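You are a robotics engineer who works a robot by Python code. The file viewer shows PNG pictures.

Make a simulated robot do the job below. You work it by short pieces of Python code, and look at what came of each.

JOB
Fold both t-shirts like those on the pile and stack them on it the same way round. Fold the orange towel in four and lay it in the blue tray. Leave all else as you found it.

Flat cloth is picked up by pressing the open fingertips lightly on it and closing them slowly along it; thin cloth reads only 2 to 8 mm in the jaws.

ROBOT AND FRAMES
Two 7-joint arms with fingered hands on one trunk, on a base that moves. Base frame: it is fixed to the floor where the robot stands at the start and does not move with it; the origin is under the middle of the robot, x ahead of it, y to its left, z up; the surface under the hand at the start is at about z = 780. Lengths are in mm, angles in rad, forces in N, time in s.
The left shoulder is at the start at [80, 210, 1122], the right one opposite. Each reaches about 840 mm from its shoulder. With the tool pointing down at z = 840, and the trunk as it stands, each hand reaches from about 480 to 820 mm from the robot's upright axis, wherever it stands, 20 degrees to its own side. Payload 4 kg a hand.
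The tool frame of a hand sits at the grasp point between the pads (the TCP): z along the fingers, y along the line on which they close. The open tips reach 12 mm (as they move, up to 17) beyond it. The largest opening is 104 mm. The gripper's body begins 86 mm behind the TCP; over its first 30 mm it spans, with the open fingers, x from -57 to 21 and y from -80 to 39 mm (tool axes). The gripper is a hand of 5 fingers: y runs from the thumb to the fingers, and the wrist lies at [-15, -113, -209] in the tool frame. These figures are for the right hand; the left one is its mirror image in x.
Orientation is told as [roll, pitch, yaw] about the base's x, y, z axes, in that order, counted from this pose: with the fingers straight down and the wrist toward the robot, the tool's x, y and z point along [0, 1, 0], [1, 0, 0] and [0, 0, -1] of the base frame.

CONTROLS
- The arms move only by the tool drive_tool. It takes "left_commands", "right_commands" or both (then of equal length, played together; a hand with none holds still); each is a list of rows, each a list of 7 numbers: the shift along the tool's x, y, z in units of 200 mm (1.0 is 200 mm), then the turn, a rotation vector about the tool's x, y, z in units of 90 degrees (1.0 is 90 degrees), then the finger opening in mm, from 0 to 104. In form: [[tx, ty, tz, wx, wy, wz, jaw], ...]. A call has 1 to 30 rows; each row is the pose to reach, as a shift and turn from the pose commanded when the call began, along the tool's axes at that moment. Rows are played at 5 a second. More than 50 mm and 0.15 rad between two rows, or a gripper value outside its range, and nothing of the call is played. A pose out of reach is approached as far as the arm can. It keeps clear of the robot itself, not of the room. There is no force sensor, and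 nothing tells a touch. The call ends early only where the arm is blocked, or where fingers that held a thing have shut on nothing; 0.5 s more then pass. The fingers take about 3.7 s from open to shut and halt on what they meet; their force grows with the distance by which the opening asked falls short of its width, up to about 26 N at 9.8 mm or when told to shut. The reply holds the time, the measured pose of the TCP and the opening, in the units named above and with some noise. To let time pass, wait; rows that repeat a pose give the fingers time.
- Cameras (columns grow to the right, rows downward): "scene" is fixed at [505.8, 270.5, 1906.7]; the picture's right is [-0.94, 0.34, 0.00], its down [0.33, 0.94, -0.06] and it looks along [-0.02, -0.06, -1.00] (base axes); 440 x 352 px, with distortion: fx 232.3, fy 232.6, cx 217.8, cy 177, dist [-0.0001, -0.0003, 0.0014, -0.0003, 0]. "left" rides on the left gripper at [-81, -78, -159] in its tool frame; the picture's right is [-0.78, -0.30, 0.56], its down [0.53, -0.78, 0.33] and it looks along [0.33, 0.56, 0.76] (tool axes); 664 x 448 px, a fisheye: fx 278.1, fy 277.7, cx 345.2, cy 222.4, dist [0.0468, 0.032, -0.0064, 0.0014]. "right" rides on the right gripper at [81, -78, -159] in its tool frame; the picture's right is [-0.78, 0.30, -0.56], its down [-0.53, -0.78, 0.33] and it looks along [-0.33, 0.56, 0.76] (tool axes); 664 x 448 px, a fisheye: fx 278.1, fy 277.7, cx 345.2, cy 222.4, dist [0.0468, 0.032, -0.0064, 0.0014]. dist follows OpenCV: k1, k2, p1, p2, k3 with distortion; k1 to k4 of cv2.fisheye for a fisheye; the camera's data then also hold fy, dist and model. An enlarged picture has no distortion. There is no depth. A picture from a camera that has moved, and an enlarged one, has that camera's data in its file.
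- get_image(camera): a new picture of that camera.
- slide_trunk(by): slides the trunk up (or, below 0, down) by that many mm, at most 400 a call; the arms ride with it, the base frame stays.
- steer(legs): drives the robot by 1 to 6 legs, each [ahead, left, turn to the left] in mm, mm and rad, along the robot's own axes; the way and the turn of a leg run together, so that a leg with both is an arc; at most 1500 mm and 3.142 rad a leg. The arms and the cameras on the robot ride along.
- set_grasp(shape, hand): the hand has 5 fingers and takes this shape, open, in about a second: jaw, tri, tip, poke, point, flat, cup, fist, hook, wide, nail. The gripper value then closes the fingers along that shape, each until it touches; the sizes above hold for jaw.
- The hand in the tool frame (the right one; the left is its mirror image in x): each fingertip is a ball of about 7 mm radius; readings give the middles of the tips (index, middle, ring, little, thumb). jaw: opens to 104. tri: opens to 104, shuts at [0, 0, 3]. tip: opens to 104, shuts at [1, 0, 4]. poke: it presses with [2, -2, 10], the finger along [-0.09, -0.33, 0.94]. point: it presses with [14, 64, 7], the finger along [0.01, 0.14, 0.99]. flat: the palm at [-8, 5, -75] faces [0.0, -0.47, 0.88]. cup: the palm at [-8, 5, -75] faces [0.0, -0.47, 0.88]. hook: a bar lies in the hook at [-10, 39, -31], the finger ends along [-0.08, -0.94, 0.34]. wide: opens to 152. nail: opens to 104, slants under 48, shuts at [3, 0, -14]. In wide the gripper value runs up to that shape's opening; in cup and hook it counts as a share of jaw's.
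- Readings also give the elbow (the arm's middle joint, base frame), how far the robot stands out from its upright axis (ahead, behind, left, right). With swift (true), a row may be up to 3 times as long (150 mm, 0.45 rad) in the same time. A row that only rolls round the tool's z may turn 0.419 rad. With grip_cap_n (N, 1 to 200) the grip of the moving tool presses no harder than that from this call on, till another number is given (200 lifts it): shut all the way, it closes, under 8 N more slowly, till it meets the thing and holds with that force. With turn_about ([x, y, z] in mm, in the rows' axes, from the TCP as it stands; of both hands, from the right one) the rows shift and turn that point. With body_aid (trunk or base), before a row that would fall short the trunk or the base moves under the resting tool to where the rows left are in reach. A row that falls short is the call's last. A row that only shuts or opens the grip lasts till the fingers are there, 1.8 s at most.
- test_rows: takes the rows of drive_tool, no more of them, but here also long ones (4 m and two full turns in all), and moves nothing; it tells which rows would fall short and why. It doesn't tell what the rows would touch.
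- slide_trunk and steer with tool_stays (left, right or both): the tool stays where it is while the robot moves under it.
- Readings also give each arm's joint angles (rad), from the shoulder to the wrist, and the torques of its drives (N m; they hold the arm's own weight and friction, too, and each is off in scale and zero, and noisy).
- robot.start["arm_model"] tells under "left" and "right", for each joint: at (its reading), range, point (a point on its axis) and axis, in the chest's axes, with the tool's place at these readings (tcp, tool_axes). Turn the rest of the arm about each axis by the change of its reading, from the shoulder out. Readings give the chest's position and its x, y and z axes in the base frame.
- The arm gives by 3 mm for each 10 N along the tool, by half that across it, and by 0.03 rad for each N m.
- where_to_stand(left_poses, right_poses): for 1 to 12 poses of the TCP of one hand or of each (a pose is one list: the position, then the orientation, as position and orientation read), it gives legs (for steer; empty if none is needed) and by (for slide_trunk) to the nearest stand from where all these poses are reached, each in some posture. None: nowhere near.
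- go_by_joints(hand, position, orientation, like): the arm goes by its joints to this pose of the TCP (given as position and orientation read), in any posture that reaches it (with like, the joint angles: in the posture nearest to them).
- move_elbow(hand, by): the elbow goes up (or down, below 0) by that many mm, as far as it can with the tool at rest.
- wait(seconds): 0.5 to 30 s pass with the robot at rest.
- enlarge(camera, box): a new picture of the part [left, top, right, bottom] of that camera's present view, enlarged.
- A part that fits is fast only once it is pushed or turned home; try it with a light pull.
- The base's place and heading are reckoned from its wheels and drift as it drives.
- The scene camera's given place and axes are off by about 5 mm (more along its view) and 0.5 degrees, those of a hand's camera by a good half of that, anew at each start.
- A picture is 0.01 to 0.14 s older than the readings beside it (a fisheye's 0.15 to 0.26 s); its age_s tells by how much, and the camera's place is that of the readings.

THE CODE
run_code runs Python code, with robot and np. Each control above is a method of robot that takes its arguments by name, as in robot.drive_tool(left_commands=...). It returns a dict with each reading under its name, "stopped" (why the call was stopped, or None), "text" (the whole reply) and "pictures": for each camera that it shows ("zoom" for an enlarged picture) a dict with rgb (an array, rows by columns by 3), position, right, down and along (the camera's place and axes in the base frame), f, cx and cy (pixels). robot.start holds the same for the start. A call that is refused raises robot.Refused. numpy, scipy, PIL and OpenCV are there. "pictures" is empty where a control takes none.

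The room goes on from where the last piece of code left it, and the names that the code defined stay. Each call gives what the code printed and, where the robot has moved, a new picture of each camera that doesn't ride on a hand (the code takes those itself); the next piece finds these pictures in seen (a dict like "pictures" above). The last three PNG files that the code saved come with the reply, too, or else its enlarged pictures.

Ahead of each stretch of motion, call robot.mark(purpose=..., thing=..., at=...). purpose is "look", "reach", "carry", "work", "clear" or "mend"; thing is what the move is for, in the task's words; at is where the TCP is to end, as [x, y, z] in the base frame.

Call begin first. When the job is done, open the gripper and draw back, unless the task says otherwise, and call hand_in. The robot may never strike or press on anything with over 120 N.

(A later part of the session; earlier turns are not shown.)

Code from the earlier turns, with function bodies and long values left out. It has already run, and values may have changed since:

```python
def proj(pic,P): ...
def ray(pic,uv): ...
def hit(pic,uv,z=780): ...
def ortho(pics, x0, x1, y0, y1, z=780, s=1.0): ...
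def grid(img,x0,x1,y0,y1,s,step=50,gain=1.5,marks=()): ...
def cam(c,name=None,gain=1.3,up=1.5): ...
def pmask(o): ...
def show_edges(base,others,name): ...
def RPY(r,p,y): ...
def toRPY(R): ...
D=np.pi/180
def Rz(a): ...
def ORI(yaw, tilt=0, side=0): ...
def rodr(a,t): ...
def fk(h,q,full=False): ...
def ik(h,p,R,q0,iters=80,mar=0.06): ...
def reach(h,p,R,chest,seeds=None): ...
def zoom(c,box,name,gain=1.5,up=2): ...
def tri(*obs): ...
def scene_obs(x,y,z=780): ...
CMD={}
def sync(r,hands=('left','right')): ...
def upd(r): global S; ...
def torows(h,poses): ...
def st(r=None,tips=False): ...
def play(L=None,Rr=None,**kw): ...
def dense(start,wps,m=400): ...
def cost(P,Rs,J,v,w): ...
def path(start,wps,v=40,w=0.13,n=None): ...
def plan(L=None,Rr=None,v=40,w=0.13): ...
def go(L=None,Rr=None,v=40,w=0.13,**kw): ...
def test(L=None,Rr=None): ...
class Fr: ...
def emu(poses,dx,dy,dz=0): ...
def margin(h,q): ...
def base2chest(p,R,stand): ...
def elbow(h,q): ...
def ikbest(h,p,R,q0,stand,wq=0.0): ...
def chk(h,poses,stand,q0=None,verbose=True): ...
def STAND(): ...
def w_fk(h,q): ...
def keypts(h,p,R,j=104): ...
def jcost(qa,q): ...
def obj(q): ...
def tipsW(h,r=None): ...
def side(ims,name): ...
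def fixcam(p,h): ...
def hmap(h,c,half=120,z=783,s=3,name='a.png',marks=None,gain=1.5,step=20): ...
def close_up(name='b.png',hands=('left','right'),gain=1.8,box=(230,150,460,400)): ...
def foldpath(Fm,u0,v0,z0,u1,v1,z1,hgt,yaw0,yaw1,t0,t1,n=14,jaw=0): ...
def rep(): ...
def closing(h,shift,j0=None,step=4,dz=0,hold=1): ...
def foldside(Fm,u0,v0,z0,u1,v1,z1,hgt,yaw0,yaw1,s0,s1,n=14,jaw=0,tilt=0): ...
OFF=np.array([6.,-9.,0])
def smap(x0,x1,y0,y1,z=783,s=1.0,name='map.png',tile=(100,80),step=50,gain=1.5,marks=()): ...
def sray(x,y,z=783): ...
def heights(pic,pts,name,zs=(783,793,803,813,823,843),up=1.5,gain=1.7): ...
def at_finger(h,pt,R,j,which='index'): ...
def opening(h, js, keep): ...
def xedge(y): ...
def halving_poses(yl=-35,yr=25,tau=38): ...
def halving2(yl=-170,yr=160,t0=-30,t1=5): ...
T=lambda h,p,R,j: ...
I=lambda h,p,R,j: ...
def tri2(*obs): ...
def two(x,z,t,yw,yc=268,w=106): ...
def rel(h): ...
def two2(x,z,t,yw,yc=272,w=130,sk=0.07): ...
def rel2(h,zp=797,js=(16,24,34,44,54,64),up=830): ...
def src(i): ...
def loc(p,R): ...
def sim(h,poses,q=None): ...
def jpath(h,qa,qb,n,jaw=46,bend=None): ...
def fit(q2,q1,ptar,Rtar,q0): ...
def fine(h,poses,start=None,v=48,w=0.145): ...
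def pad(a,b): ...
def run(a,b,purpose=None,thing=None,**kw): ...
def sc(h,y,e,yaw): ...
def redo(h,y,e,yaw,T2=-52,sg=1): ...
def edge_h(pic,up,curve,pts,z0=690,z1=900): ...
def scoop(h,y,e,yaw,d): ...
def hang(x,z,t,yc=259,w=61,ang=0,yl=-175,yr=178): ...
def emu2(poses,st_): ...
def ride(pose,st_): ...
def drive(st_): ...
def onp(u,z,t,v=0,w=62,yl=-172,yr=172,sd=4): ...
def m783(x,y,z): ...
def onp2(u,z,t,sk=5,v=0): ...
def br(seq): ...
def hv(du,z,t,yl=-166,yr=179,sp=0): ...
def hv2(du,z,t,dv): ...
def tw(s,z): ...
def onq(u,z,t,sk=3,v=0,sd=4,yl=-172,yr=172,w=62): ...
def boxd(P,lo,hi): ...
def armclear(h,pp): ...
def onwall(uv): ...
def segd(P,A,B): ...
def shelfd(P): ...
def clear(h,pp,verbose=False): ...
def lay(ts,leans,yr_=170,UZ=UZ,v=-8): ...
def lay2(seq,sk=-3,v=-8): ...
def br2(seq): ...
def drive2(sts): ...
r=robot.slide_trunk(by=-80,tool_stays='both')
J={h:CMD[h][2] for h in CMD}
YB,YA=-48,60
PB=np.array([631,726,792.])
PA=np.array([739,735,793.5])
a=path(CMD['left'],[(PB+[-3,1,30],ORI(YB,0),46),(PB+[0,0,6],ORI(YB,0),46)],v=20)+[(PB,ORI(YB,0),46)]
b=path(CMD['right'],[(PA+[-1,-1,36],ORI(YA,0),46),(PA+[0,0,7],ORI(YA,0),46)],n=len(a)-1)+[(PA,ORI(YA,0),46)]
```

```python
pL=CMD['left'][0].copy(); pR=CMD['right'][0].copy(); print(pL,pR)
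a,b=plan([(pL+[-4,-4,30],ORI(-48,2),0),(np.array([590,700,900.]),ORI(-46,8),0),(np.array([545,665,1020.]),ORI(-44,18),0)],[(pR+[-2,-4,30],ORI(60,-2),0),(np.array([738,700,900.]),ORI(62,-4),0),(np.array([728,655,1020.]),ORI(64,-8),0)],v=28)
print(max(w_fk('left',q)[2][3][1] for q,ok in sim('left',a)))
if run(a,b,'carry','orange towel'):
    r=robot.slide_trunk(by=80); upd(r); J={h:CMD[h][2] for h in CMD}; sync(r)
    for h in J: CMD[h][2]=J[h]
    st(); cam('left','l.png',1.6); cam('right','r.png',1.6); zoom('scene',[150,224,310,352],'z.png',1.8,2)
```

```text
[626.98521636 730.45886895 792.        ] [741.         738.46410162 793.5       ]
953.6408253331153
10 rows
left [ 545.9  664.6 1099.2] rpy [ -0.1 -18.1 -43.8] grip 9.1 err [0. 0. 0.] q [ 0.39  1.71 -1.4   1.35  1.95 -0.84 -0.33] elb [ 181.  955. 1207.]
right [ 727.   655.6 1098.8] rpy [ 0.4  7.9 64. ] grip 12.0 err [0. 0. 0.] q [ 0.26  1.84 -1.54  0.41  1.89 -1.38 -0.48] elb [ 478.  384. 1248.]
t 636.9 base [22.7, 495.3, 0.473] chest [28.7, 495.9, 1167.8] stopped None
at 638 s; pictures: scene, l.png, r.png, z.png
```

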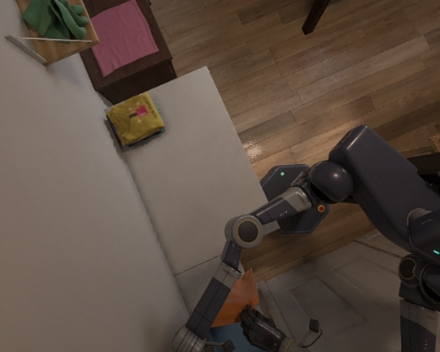

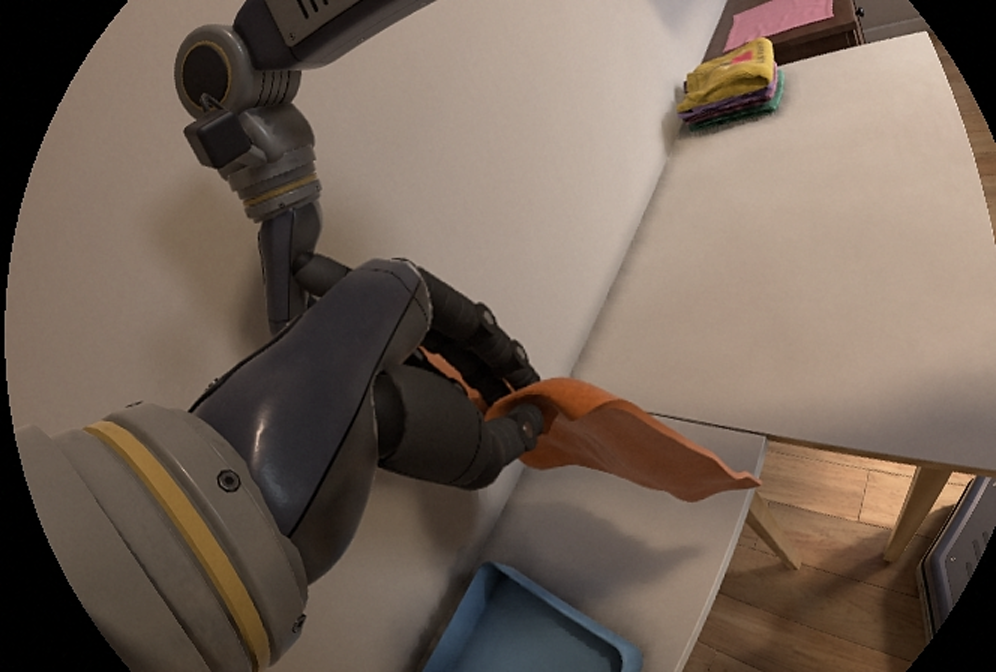

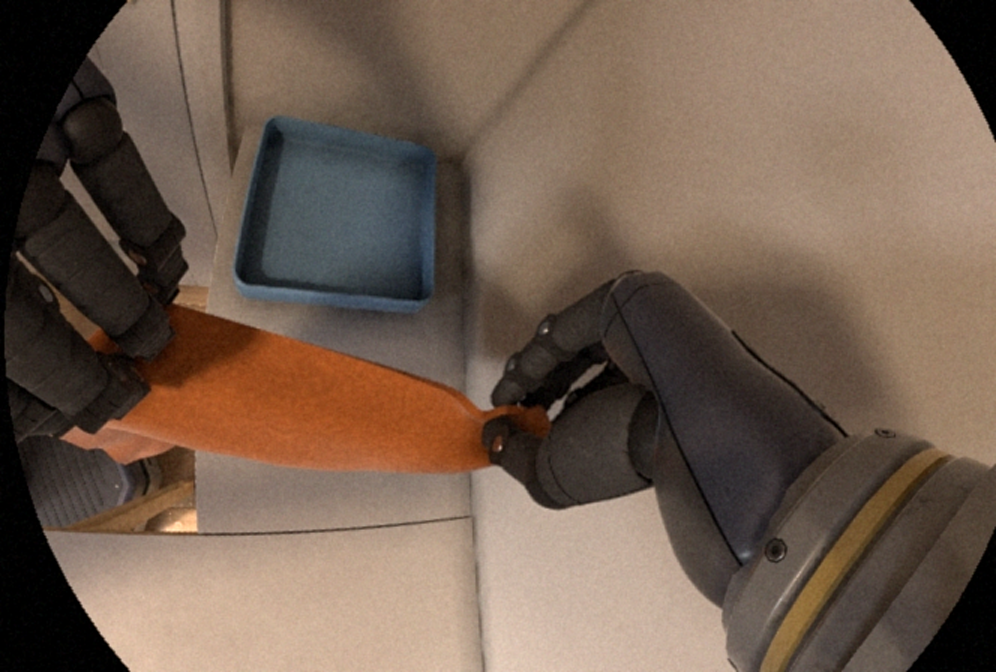

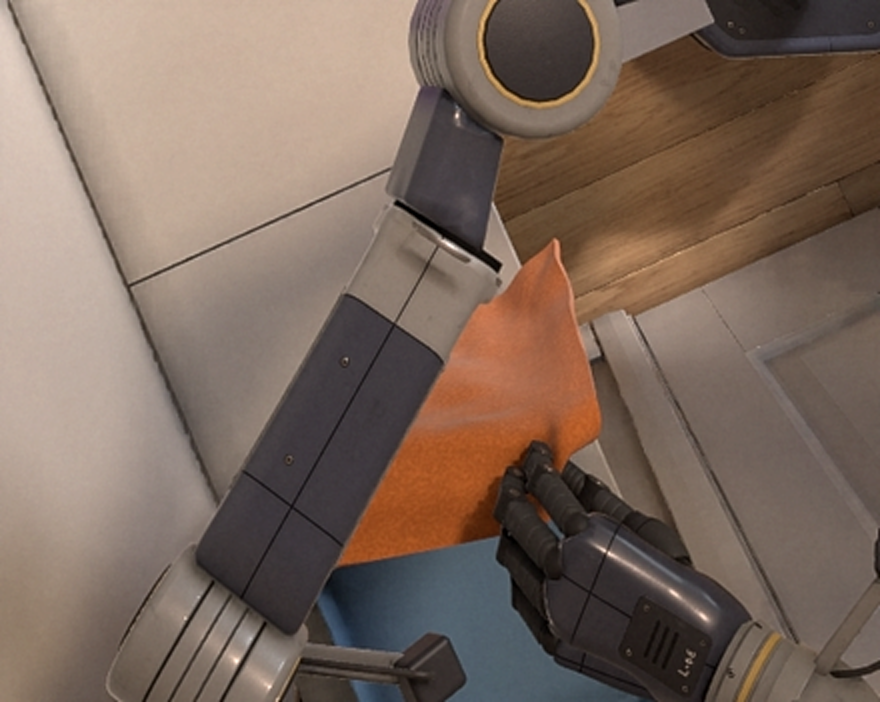

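```python
OFF2=OFF+np.array([9,-9,0])
zs=zoom('scene',[150,224,310,352],'z.png',1.8,2); zs2=dict(zs); zs2['position']=np.array(zs['position'])+OFF2
pl=fixcam(cam('left'),'left'); pr=fixcam(cam('right'),'right')
print('D',tri2((pl,(760,482),1.5),(zs2,(555,240),2)))
zl=zoom('left',[320,230,520,360],'l.png',1.9,1.4); zr=zoom('right',[20,170,390,330],'r.png',1.7,1.5)
for uv in ((190,305),(330,352),(440,385),(480,408)):
    o=np.array(pr['position']); d=ray(pr,(uv[0]/1.5,uv[1]/1.5)); print([(o+d*(z-o[2])/d[2]).round().tolist() for z in (1090,1070,1050)])
for uv in ((360,563),(490,541)): print('scene',[hit(zs2,(uv[0]/2,uv[1]/2),z).round().tolist() for z in (1090,1070,1050)])
```

```text
D (array([496.9, 611. , 879.2]), [1.2, 1.2])
[[584.0, 693.0, 1090.0], [578.0, 698.0, 1070.0], [573.0, 704.0, 1050.0]]
[[645.0, 681.0, 1090.0], [646.0, 685.0, 1070.0], [648.0, 689.0, 1050.0]]
[[695.0, 671.0, 1090.0], [702.0, 674.0, 1070.0], [709.0, 676.0, 1050.0]]
[[715.0, 661.0, 1090.0], [725.0, 663.0, 1070.0], [734.0, 665.0, 1050.0]]
scene [[681.0, 679.0, 1090.0], [685.0, 690.0, 1070.0], [689.0, 700.0, 1050.0]]
scene [[601.0, 694.0, 1090.0], [603.0, 705.0, 1070.0], [605.0, 716.0, 1050.0]]
at 639 s; pictures: z.png, l.png, r.png
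```

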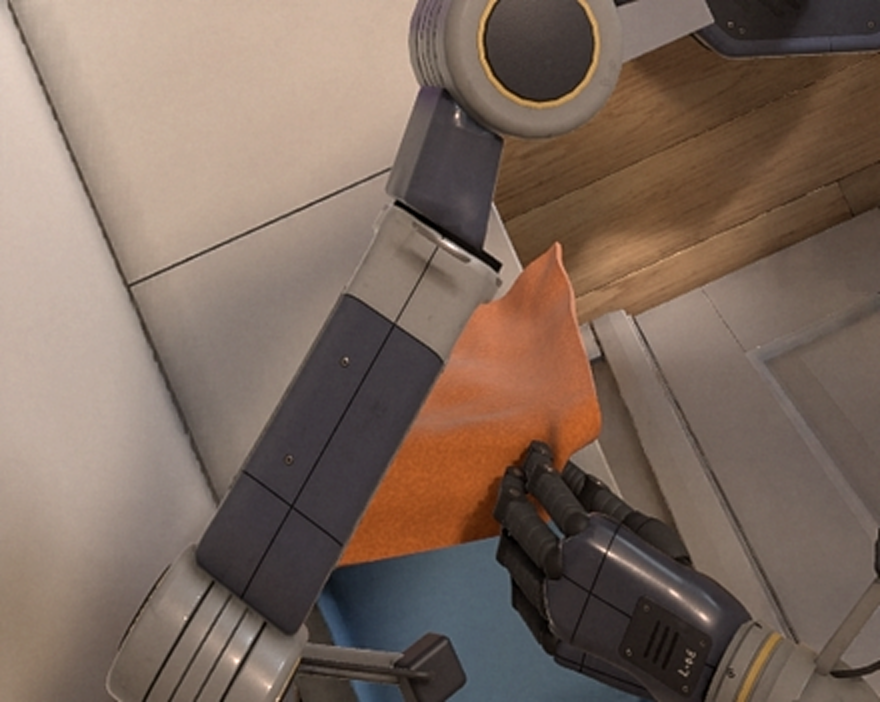

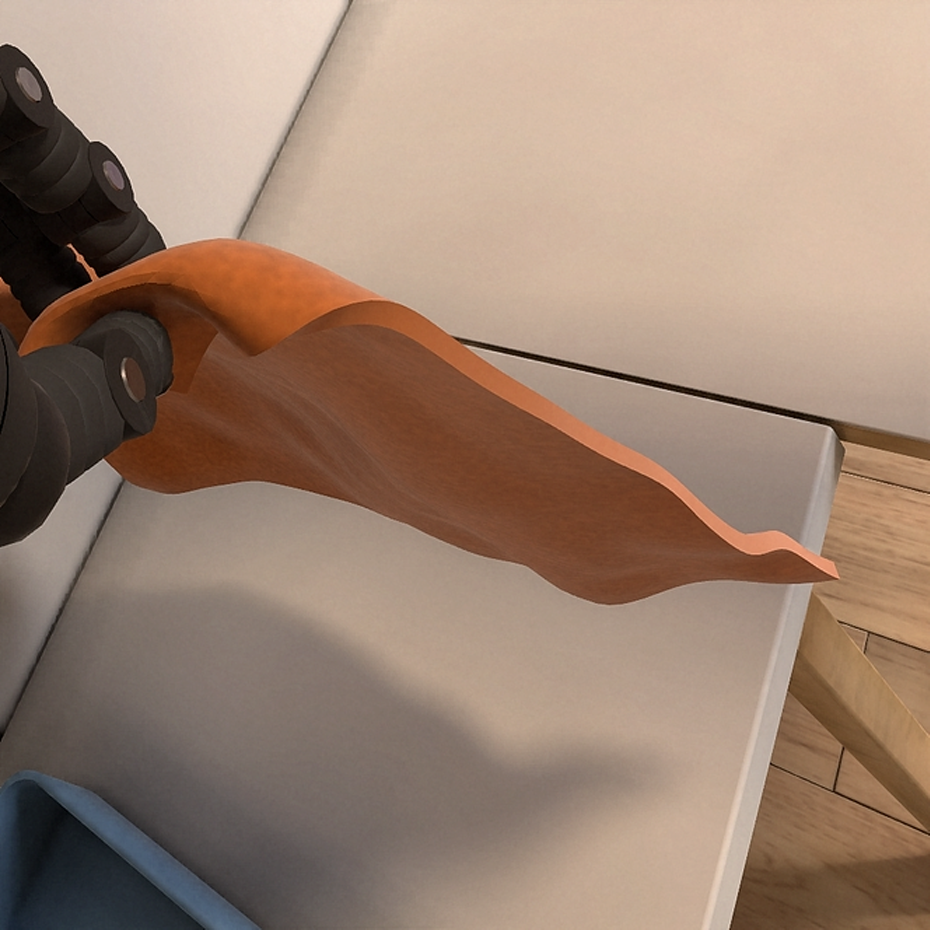

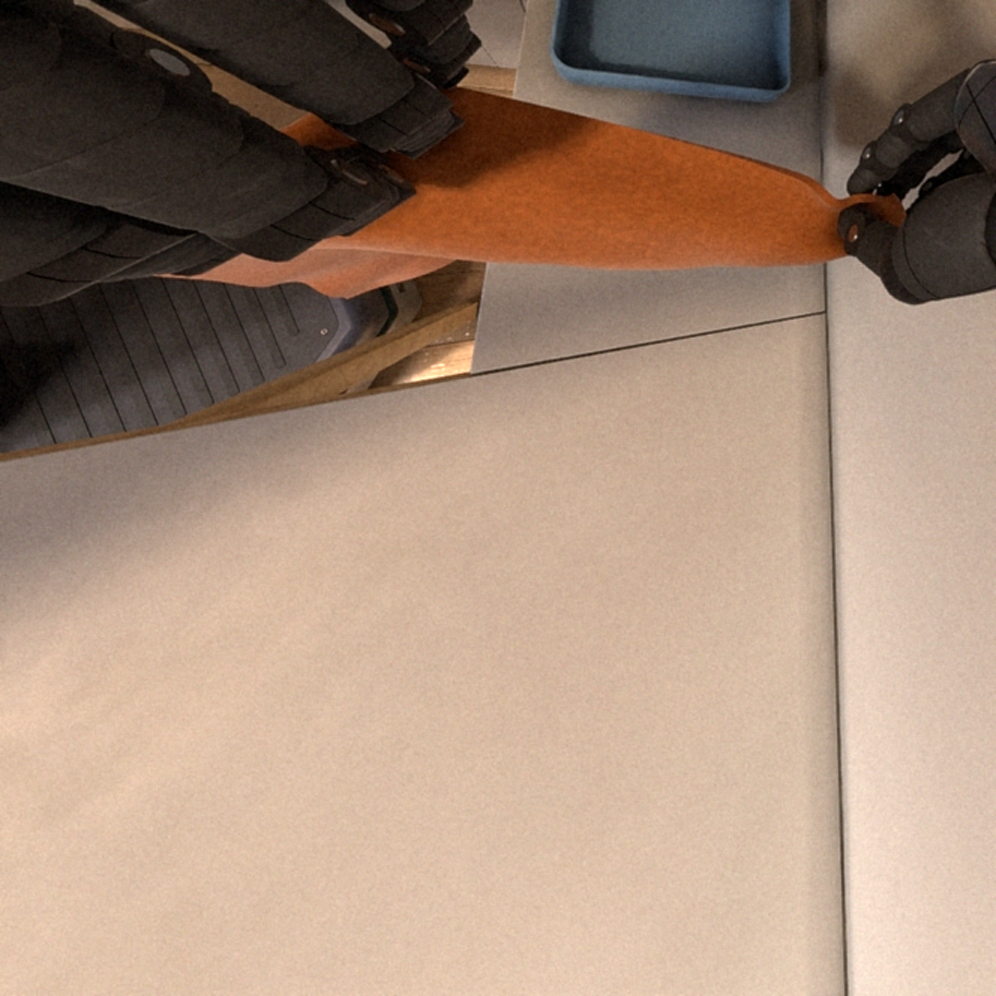

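```python
FT=Fr((xedge(330),330),4.1)   # origin: table edge where the towel's free edge is to lie; u inward, v to the left
def tw2(v,z,tl,tr,u0=14,w=183,dv=2,yl=-38,yr=70):
    return (FT.P(u0,v,z),ORI(yl,tl),0),(FT.P(u0+w,v+dv,z),ORI(yr,tr),0)
W=[tw2(70,1040,14,-6),tw2(40,1005,14,-6),tw2(-60,975,14,-6),tw2(-100,925,10,-5),tw2(-70,860,5,-2),tw2(-28,800,0,0)]
for st_ in ((20,170,0.3),(0,170,0.3),(0,200,0.15),(-20,200,0.3),(20,140,0.45),(40,150,0.2),(0,250,0)):
    a=path(ride(CMD['left'],st_),[w[0] for w in W],v=45); b=path(ride(CMD['right'],st_),[w[1] for w in W],n=len(a)); a,b=pad(a,b)
    t=test(emu2(a,st_),emu2(b,st_)).split('\n')[0]
    ra=sim('left',emu2(a,st_))
    # second fold landing
    L2=[(FT.P(10,-20,800),ORI(-170,-25),0),(FT.P(215,-20,815),ORI(-168,-14),0)]; R2=[(FT.P(10,-110,800),ORI(178,-25),0),(FT.P(215,-110,815),ORI(178,-14),0)]
    a2=a+path(a[-1],L2); b2=b+path(b[-1],R2)
    print(st_,len(a),t[:130],'| minq2',round(min(q[1] for q,ok in ra),2),'| fold2',sim('left',emu2(a2,st_))[-1][1],sim('right',emu2(b2,st_))[-1][1])
```

```text
(20, 170, 0.3) 18 every row is in reach | minq2 1.32 | fold2 True True
(0, 170, 0.3) 18 every row is in reach | minq2 1.34 | fold2 True True
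(0, 200, 0.15) 19 every row is in reach | minq2 1.31 | fold2 True True
(-20, 200, 0.3) 17 every row is in reach | minq2 1.38 | fold2 False True
(20, 140, 0.45) 17 every row is in reach | minq2 1.37 | fold2 True True
(40, 150, 0.2) 20 left hand would fall short: row 11, 12, 13, 14, 15, 16, 17, 18, 19, 20 (row 11: the arm would meet the robot's body; short by 23.0 | minq2 1.21 | fold2 True True
(0, 250, 0) 20 left hand would fall short: row 9, 10, 11, 12, 13, 14, 15, 16, 17, 18, 19, 20 (row 9: the arm would meet the robot's body; short b | minq2 1.35 | fold2 True True
at 639 s; pictures: scene
```

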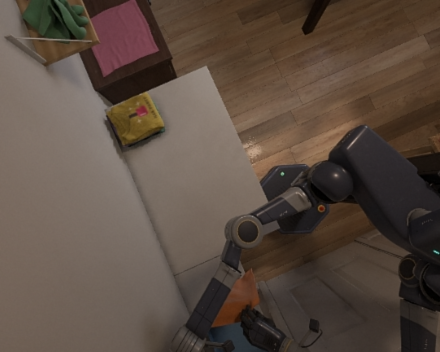

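```python
robot.mark(purpose='carry',thing='orange towel',at=[320,400,1040])
r=drive2([(20,170,0.3)]); st()
W=[tw2(62,1030,14,-6,u0=20)]
a,b=plan([w[0] for w in W],[w[1] for w in W],v=30)
if run(a,b,'carry','orange towel'):
    st(); cam('left','l.png',1.6); cam('right','r.png',1.6); smap(230,700,100,560,s=1.8)
```

```text
base [24.0, 170.1, 0.309] None
left [ 564.1  260.3 1099.8] rpy [ -0.3 -18.2 -52.8] grip 9.1 err [0. 0. 0.] q [ 0.39  1.71 -1.4   1.35  1.95 -0.84 -0.33] elb [ 249.  602. 1207.]
right [ 741.5  222.2 1099.4] rpy [ 0.3  8.  54.9] grip 12.0 err [0. 0. 0.] q [ 0.26  1.84 -1.54  0.4   1.89 -1.38 -0.48] elb [ 452.   -9. 1249.]
t 640.8 base [24.0, 170.1, 0.309] chest [26.6, 175.3, 1167.8] stopped None
11 rows
left [ 320.6  391.7 1030.2] rpy [  0.2 -13.9 -38.2] grip 8.8 err [-1.2 -1.6  0.2] q [ 1.41  1.61 -1.38  2.33  1.78 -0.8  -0.06] elb [ -30.  689. 1176.]
right [ 500.7  406.8 1029.7] rpy [-0.1  6.2 70.2] grip 12.0 err [-3.4 -1.6 -0.3] q [ 0.18  1.84 -1.63  1.27  1.74 -1.07  0.21] elb [ 452.   15. 1248.]
t 643.8 base [24.0, 169.6, 0.309] chest [23.8, 173.6, 1167.9] stopped None
at 645 s; pictures: scene, l.png, r.png, map.png
```

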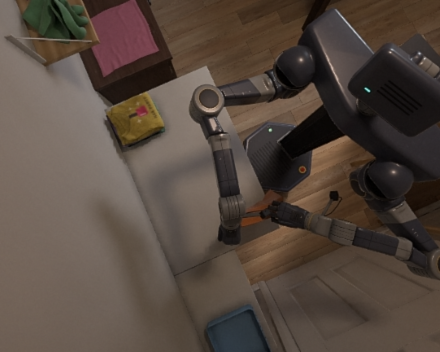

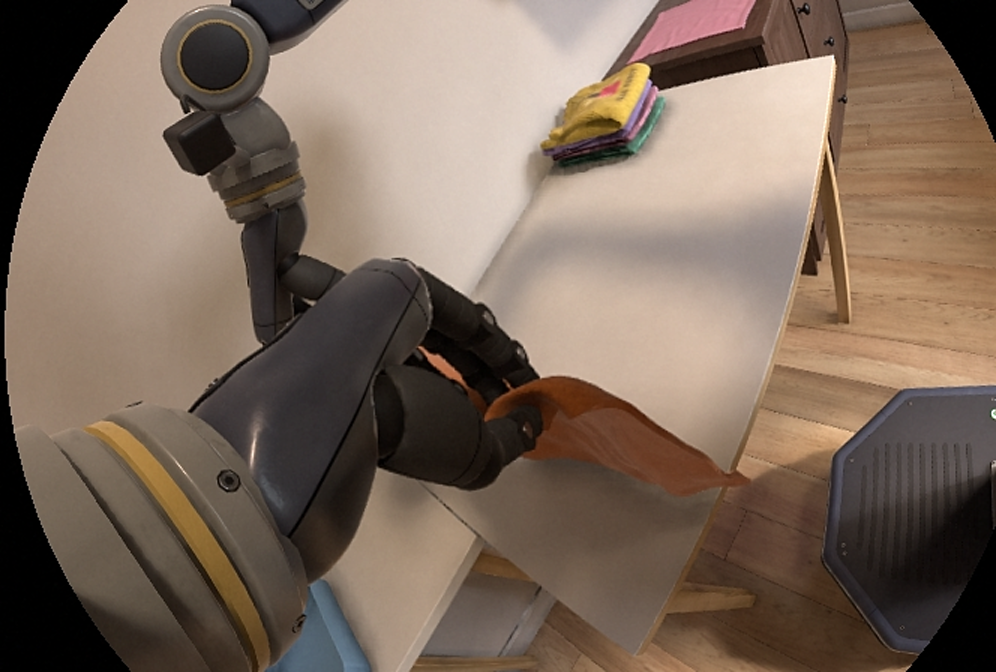

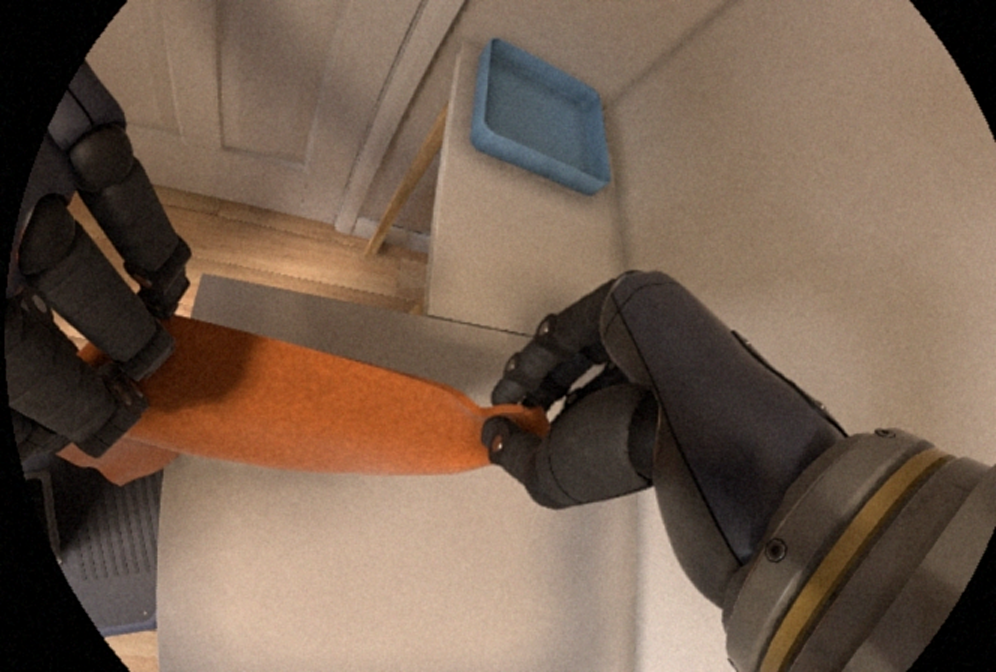

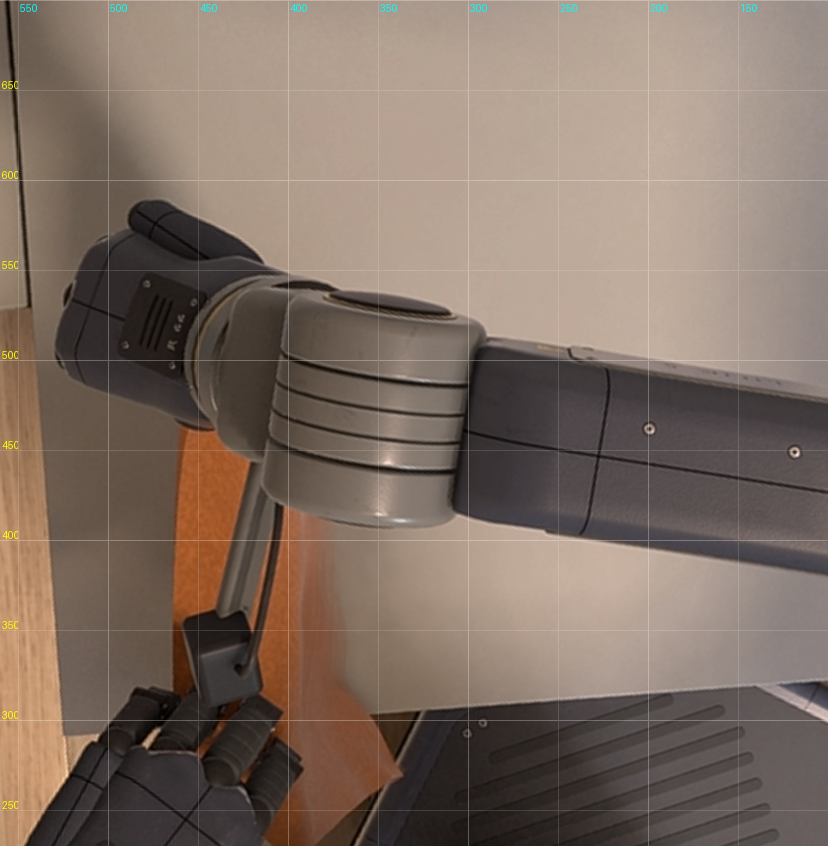

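```python
pl=fixcam(cam('left'),'left'); pr=fixcam(cam('right'),'right')
print('table corner',hit(pl,(638/1.5,652/1.5),781.6).round(),hit(pr,(203/1.5,275/1.5),781.6).round(),'edge',hit(pl,(770/1.5,370/1.5),781.6).round())
W=[tw2(48,1002,14,-6,u0=27),tw2(0,988,14,-6,u0=27),tw2(-60,965,14,-6,u0=27),tw2(-85,935,12,-5,u0=27),tw2(-75,900,9,-4,u0=27)]
a,b=plan([w[0] for w in W],[w[1] for w in W],v=18)
if run(a,b,'work','orange towel'):
    st(); cam('left','l.png',1.6); cam('right','r.png',1.6); smap(230,620,100,480,s=2.1)
```

```text
table corner [293. 523. 782.] [295. 523. 782.] edge [307. 237. 782.]
13 rows
left [338.9 255.1 900.5] rpy [  0.   -8.9 -38. ] grip 8.8 err [ 0.4 -2.   0.5] q [ 0.69  1.3  -1.86  2.27  0.6  -0.94  0.86] elb [ 176.  650. 1094.]
right [519.8 269.5 899. ] rpy [ 0.1  3.9 69.9] grip 12.0 err [-1.1 -2.7 -1. ] q [ 0.63  1.61 -1.8   1.64  1.53 -0.76  0.12] elb [ 441. -117. 1186.]
t 650.0 base [24.0, 169.6, 0.309] chest [25.2, 172.5, 1168.0] stopped None
at 650 s; pictures: scene, l.png, r.png, map.png
```

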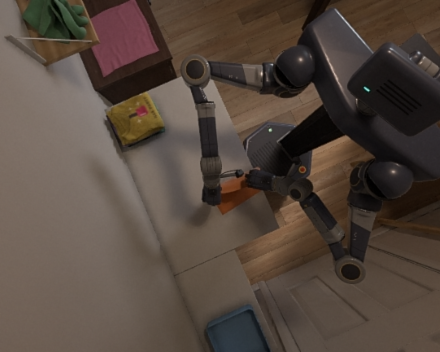

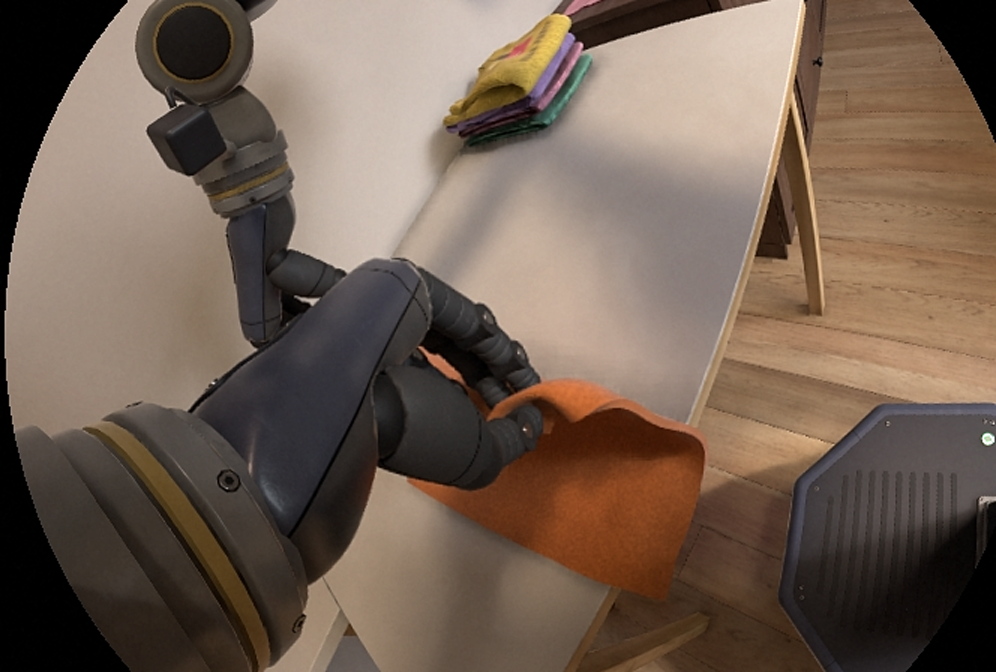

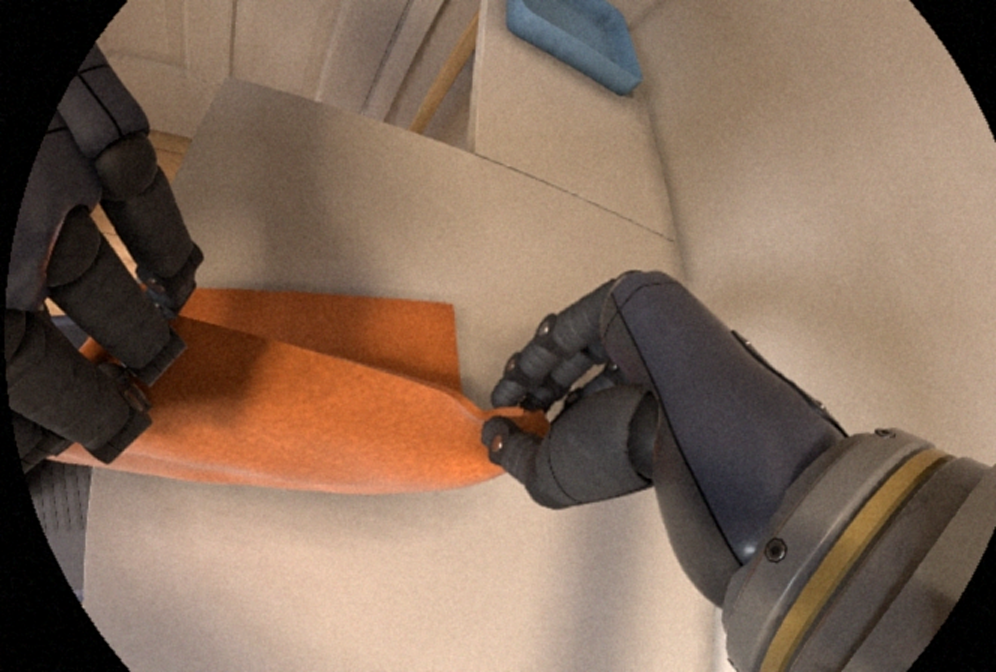

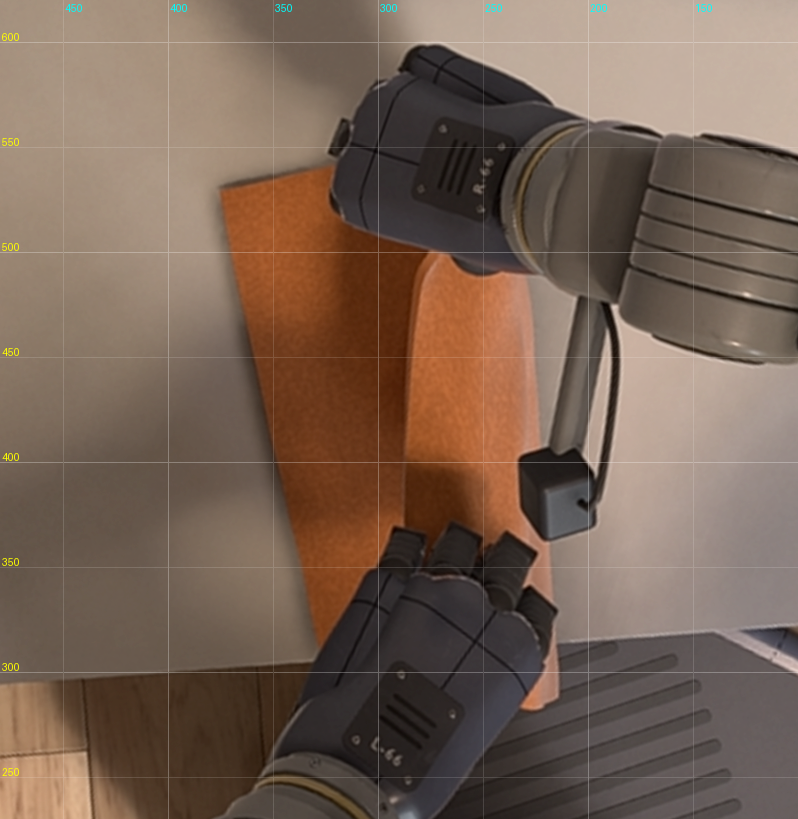

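```python
pl=fixcam(cam('left'),'left'); pr=fixcam(cam('right'),'right')
print('D',[hit(pl,(666/1.5,599/1.5),z).round().tolist() for z in (775,783)],'C',hit(pr,(453/1.5,304/1.5),785).round(),hit(pl,(409/1.5,481/1.5),785).round())
a,b=plan([(np.array([330,275,850.]),ORI(-33,5),0),(np.array([327,290,815.]),ORI(-30,1),0),(np.array([326,293,803.]),ORI(-29,0),0)],[(np.array([508,318,856.]),ORI(74,-2),0),(np.array([500,351,818.]),ORI(77,0),0),(np.array([498,358,803.]),ORI(78,0),0)],v=18)
if run(a,b,'work','orange towel'):
    rep(); cam('left','l.png',1.6); cam('right','r.png',1.6); smap(230,620,100,480,s=2.1,z=788)
```

```text
D [[271.0, 318.0, 775.0], [270.0, 316.0, 783.0]] C [530. 374. 785.] [528. 374. 785.]
8 rows
l z 802.9 err [ 0.3 -1.1 -0.1] g 8.6 tipz [799.9 798.9 803.2 814.7 801.8] tq [-0.91, 5.38, 3.06, 4.32, -0.17, 0.56, 0.12]
r z 802.2 err [-1.8 -1.7 -0.8] g 11.7 tipz [798.4 798.2 802.1 814.7 800.9] tq [1.57, 13.7, 5.67, -0.09, -0.57, 1.0, 0.06]
at 652 s; pictures: scene, l.png, r.png, map.png
```

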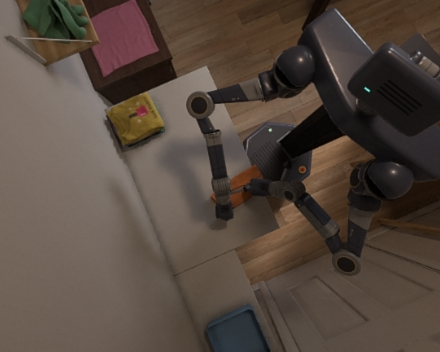

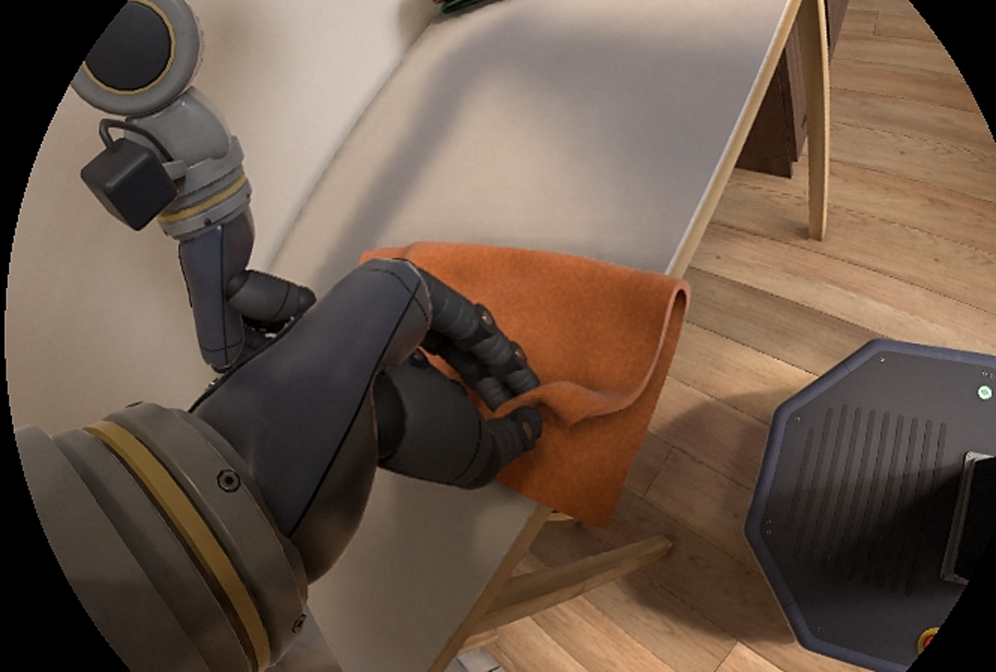

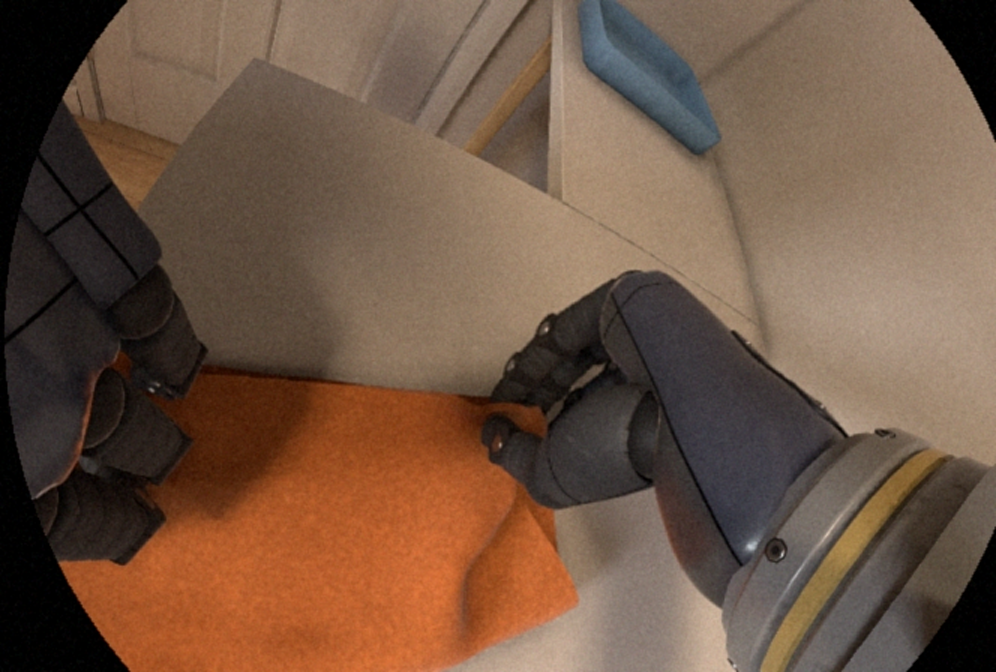

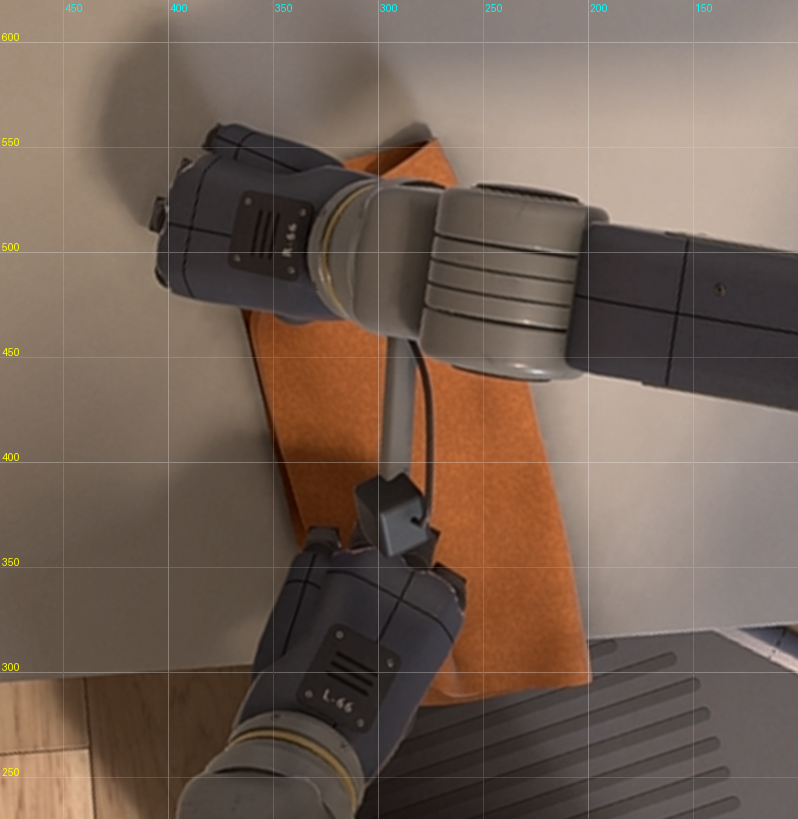

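```python
p,R,_=CMD['left']; yv=R[:,1]
a=[(p-yv*d+[0,0,dz],R,j) for d,dz,j in [(3,-1,16),(9,-2,26),(15,-2,36),(21,-1,46),(24,10,50),(24,38,54)]]
p,R,_=CMD['right']; e1=np.array([np.cos(11.8*D),np.sin(11.8*D),0]); e2=np.array([e1[1],-e1[0],0])
b=[(p+R[:,1]*d+e1*s+[0,0,dz],R,j) for d,s,dz,j in [(3,0,0,18),(9,2,0,28),(15,8,0,34),(21,16,0,36),(24,22,8,36),(22,20,38,36)]]
ys=268; es=xedge(ys)
a+=path(a[-1],[(np.array([315,320,875.]),ORI(-85,-12),66),(np.array([300,290,860.]),ORI(-140,-30),80),I('left',[es-66,ys-8,782],ORI(-168,-42),86)],w=0.14,v=40)
b+=path(b[-1],[(np.array([490,300,872.]),ORI(92,0),20)],n=8)
print([q.round(2).tolist() for q,ok in sim('left',a)][::5])
if run(a,b,'clear','orange towel'):
    rep(); cam('left','l.png',1.6); cam('right','r.png',1.6); smap(230,620,100,480,s=2.1,z=788)
```

```text
[[0.79, 1.13, -2.13, 2.14, 0.38, -0.95, 0.93], [0.84, 1.23, -2.07, 2.28, 0.47, -1.0, 0.93], [0.64, 1.78, -2.04, 2.1, 1.53, -0.55, -0.06], [0.46, 1.76, -1.95, 1.95, 1.84, -0.88, -0.8], [0.15, 1.77, -2.01, 1.95, 1.72, -1.03, -1.06]]
25 rows
l z 819.0 err [ 0.4 -1.6  0.2] g 86.8 tipz [782.9 782.5 784.2 796.6 850.8] tq [-0.03, 8.81, 3.28, 0.9, -0.16, 0.06, -0.02]
r z 872.0 err [-0.8 -3.3  0. ] g 20.5 tipz [868.2 867.9 872.4 885.5 869. ] tq [1.1, 11.48, 5.68, 1.29, 0.19, 0.82, 0.15]
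at 658 s; pictures: scene, l.png, r.png, map.png
```

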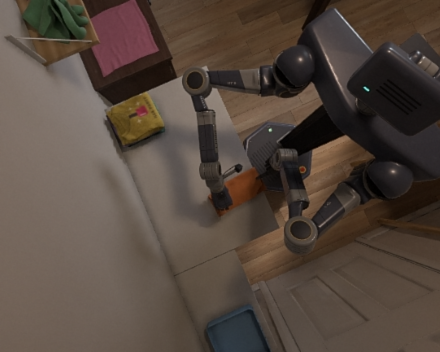

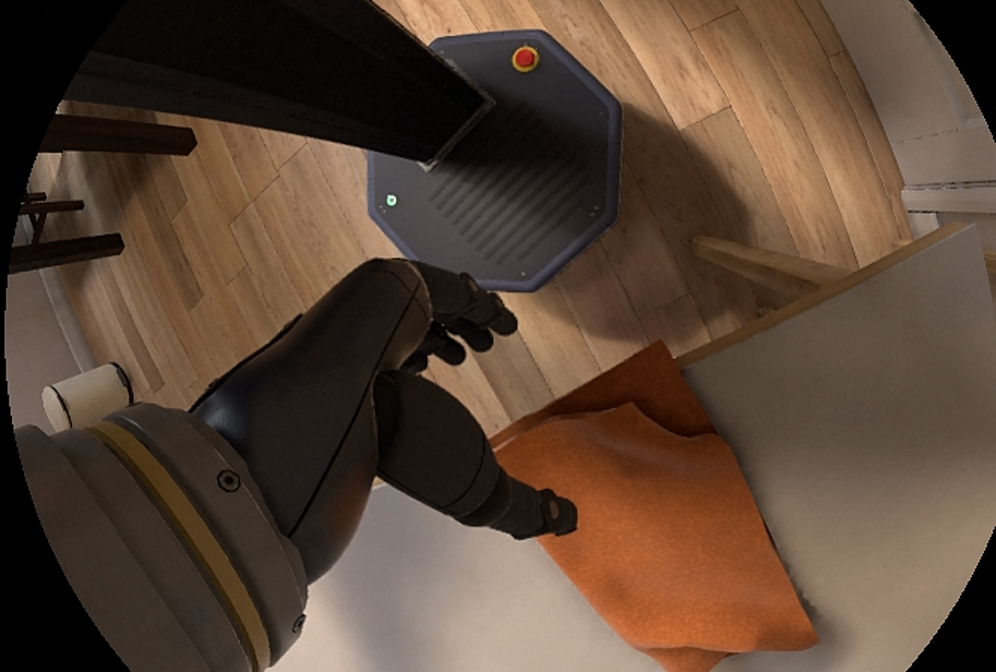

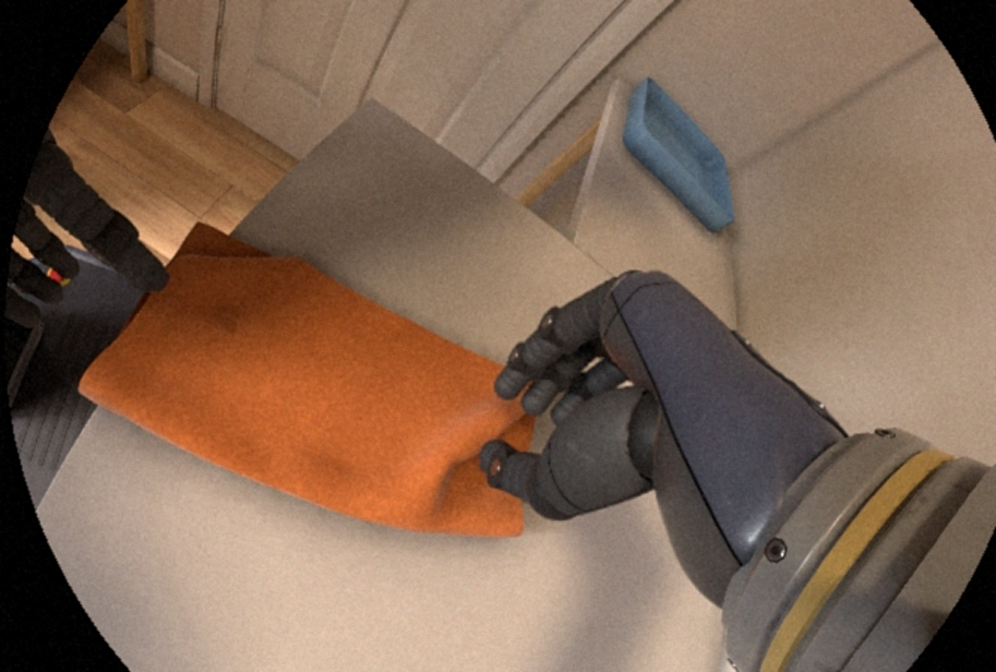

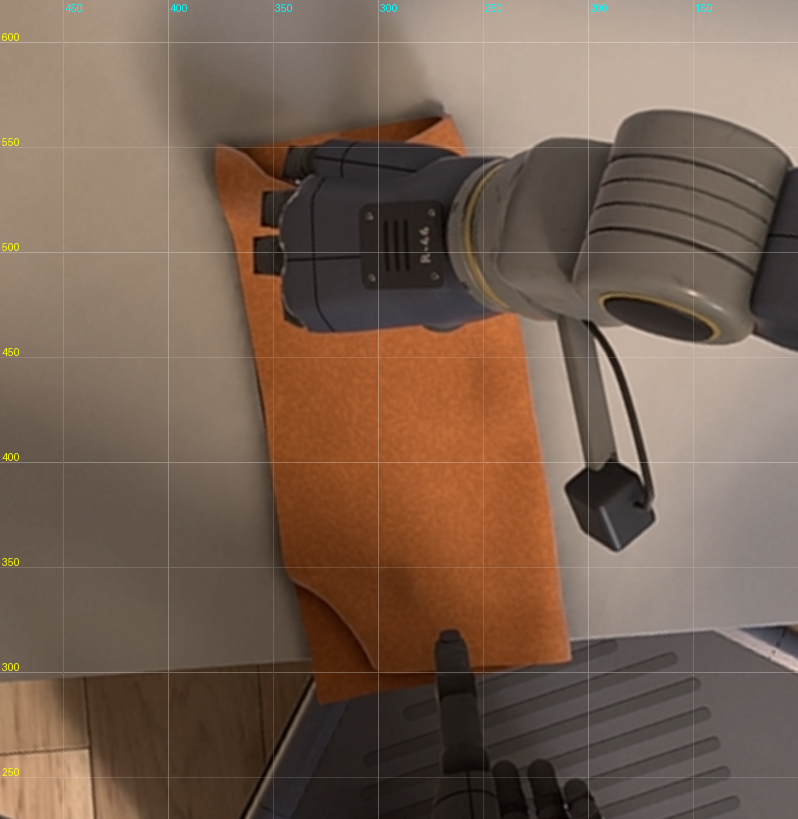

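```python
zoom('left',[320,210,560,448],'l.png',1.9,1.4); zoom('right',[40,130,380,380],'r.png',1.6,1.5); hmap('left',(330,280),half=90,z=788,s=4,name='a.png',gain=1.8)
```

```text
at 658 s; pictures: l.png, r.png, a.png
```

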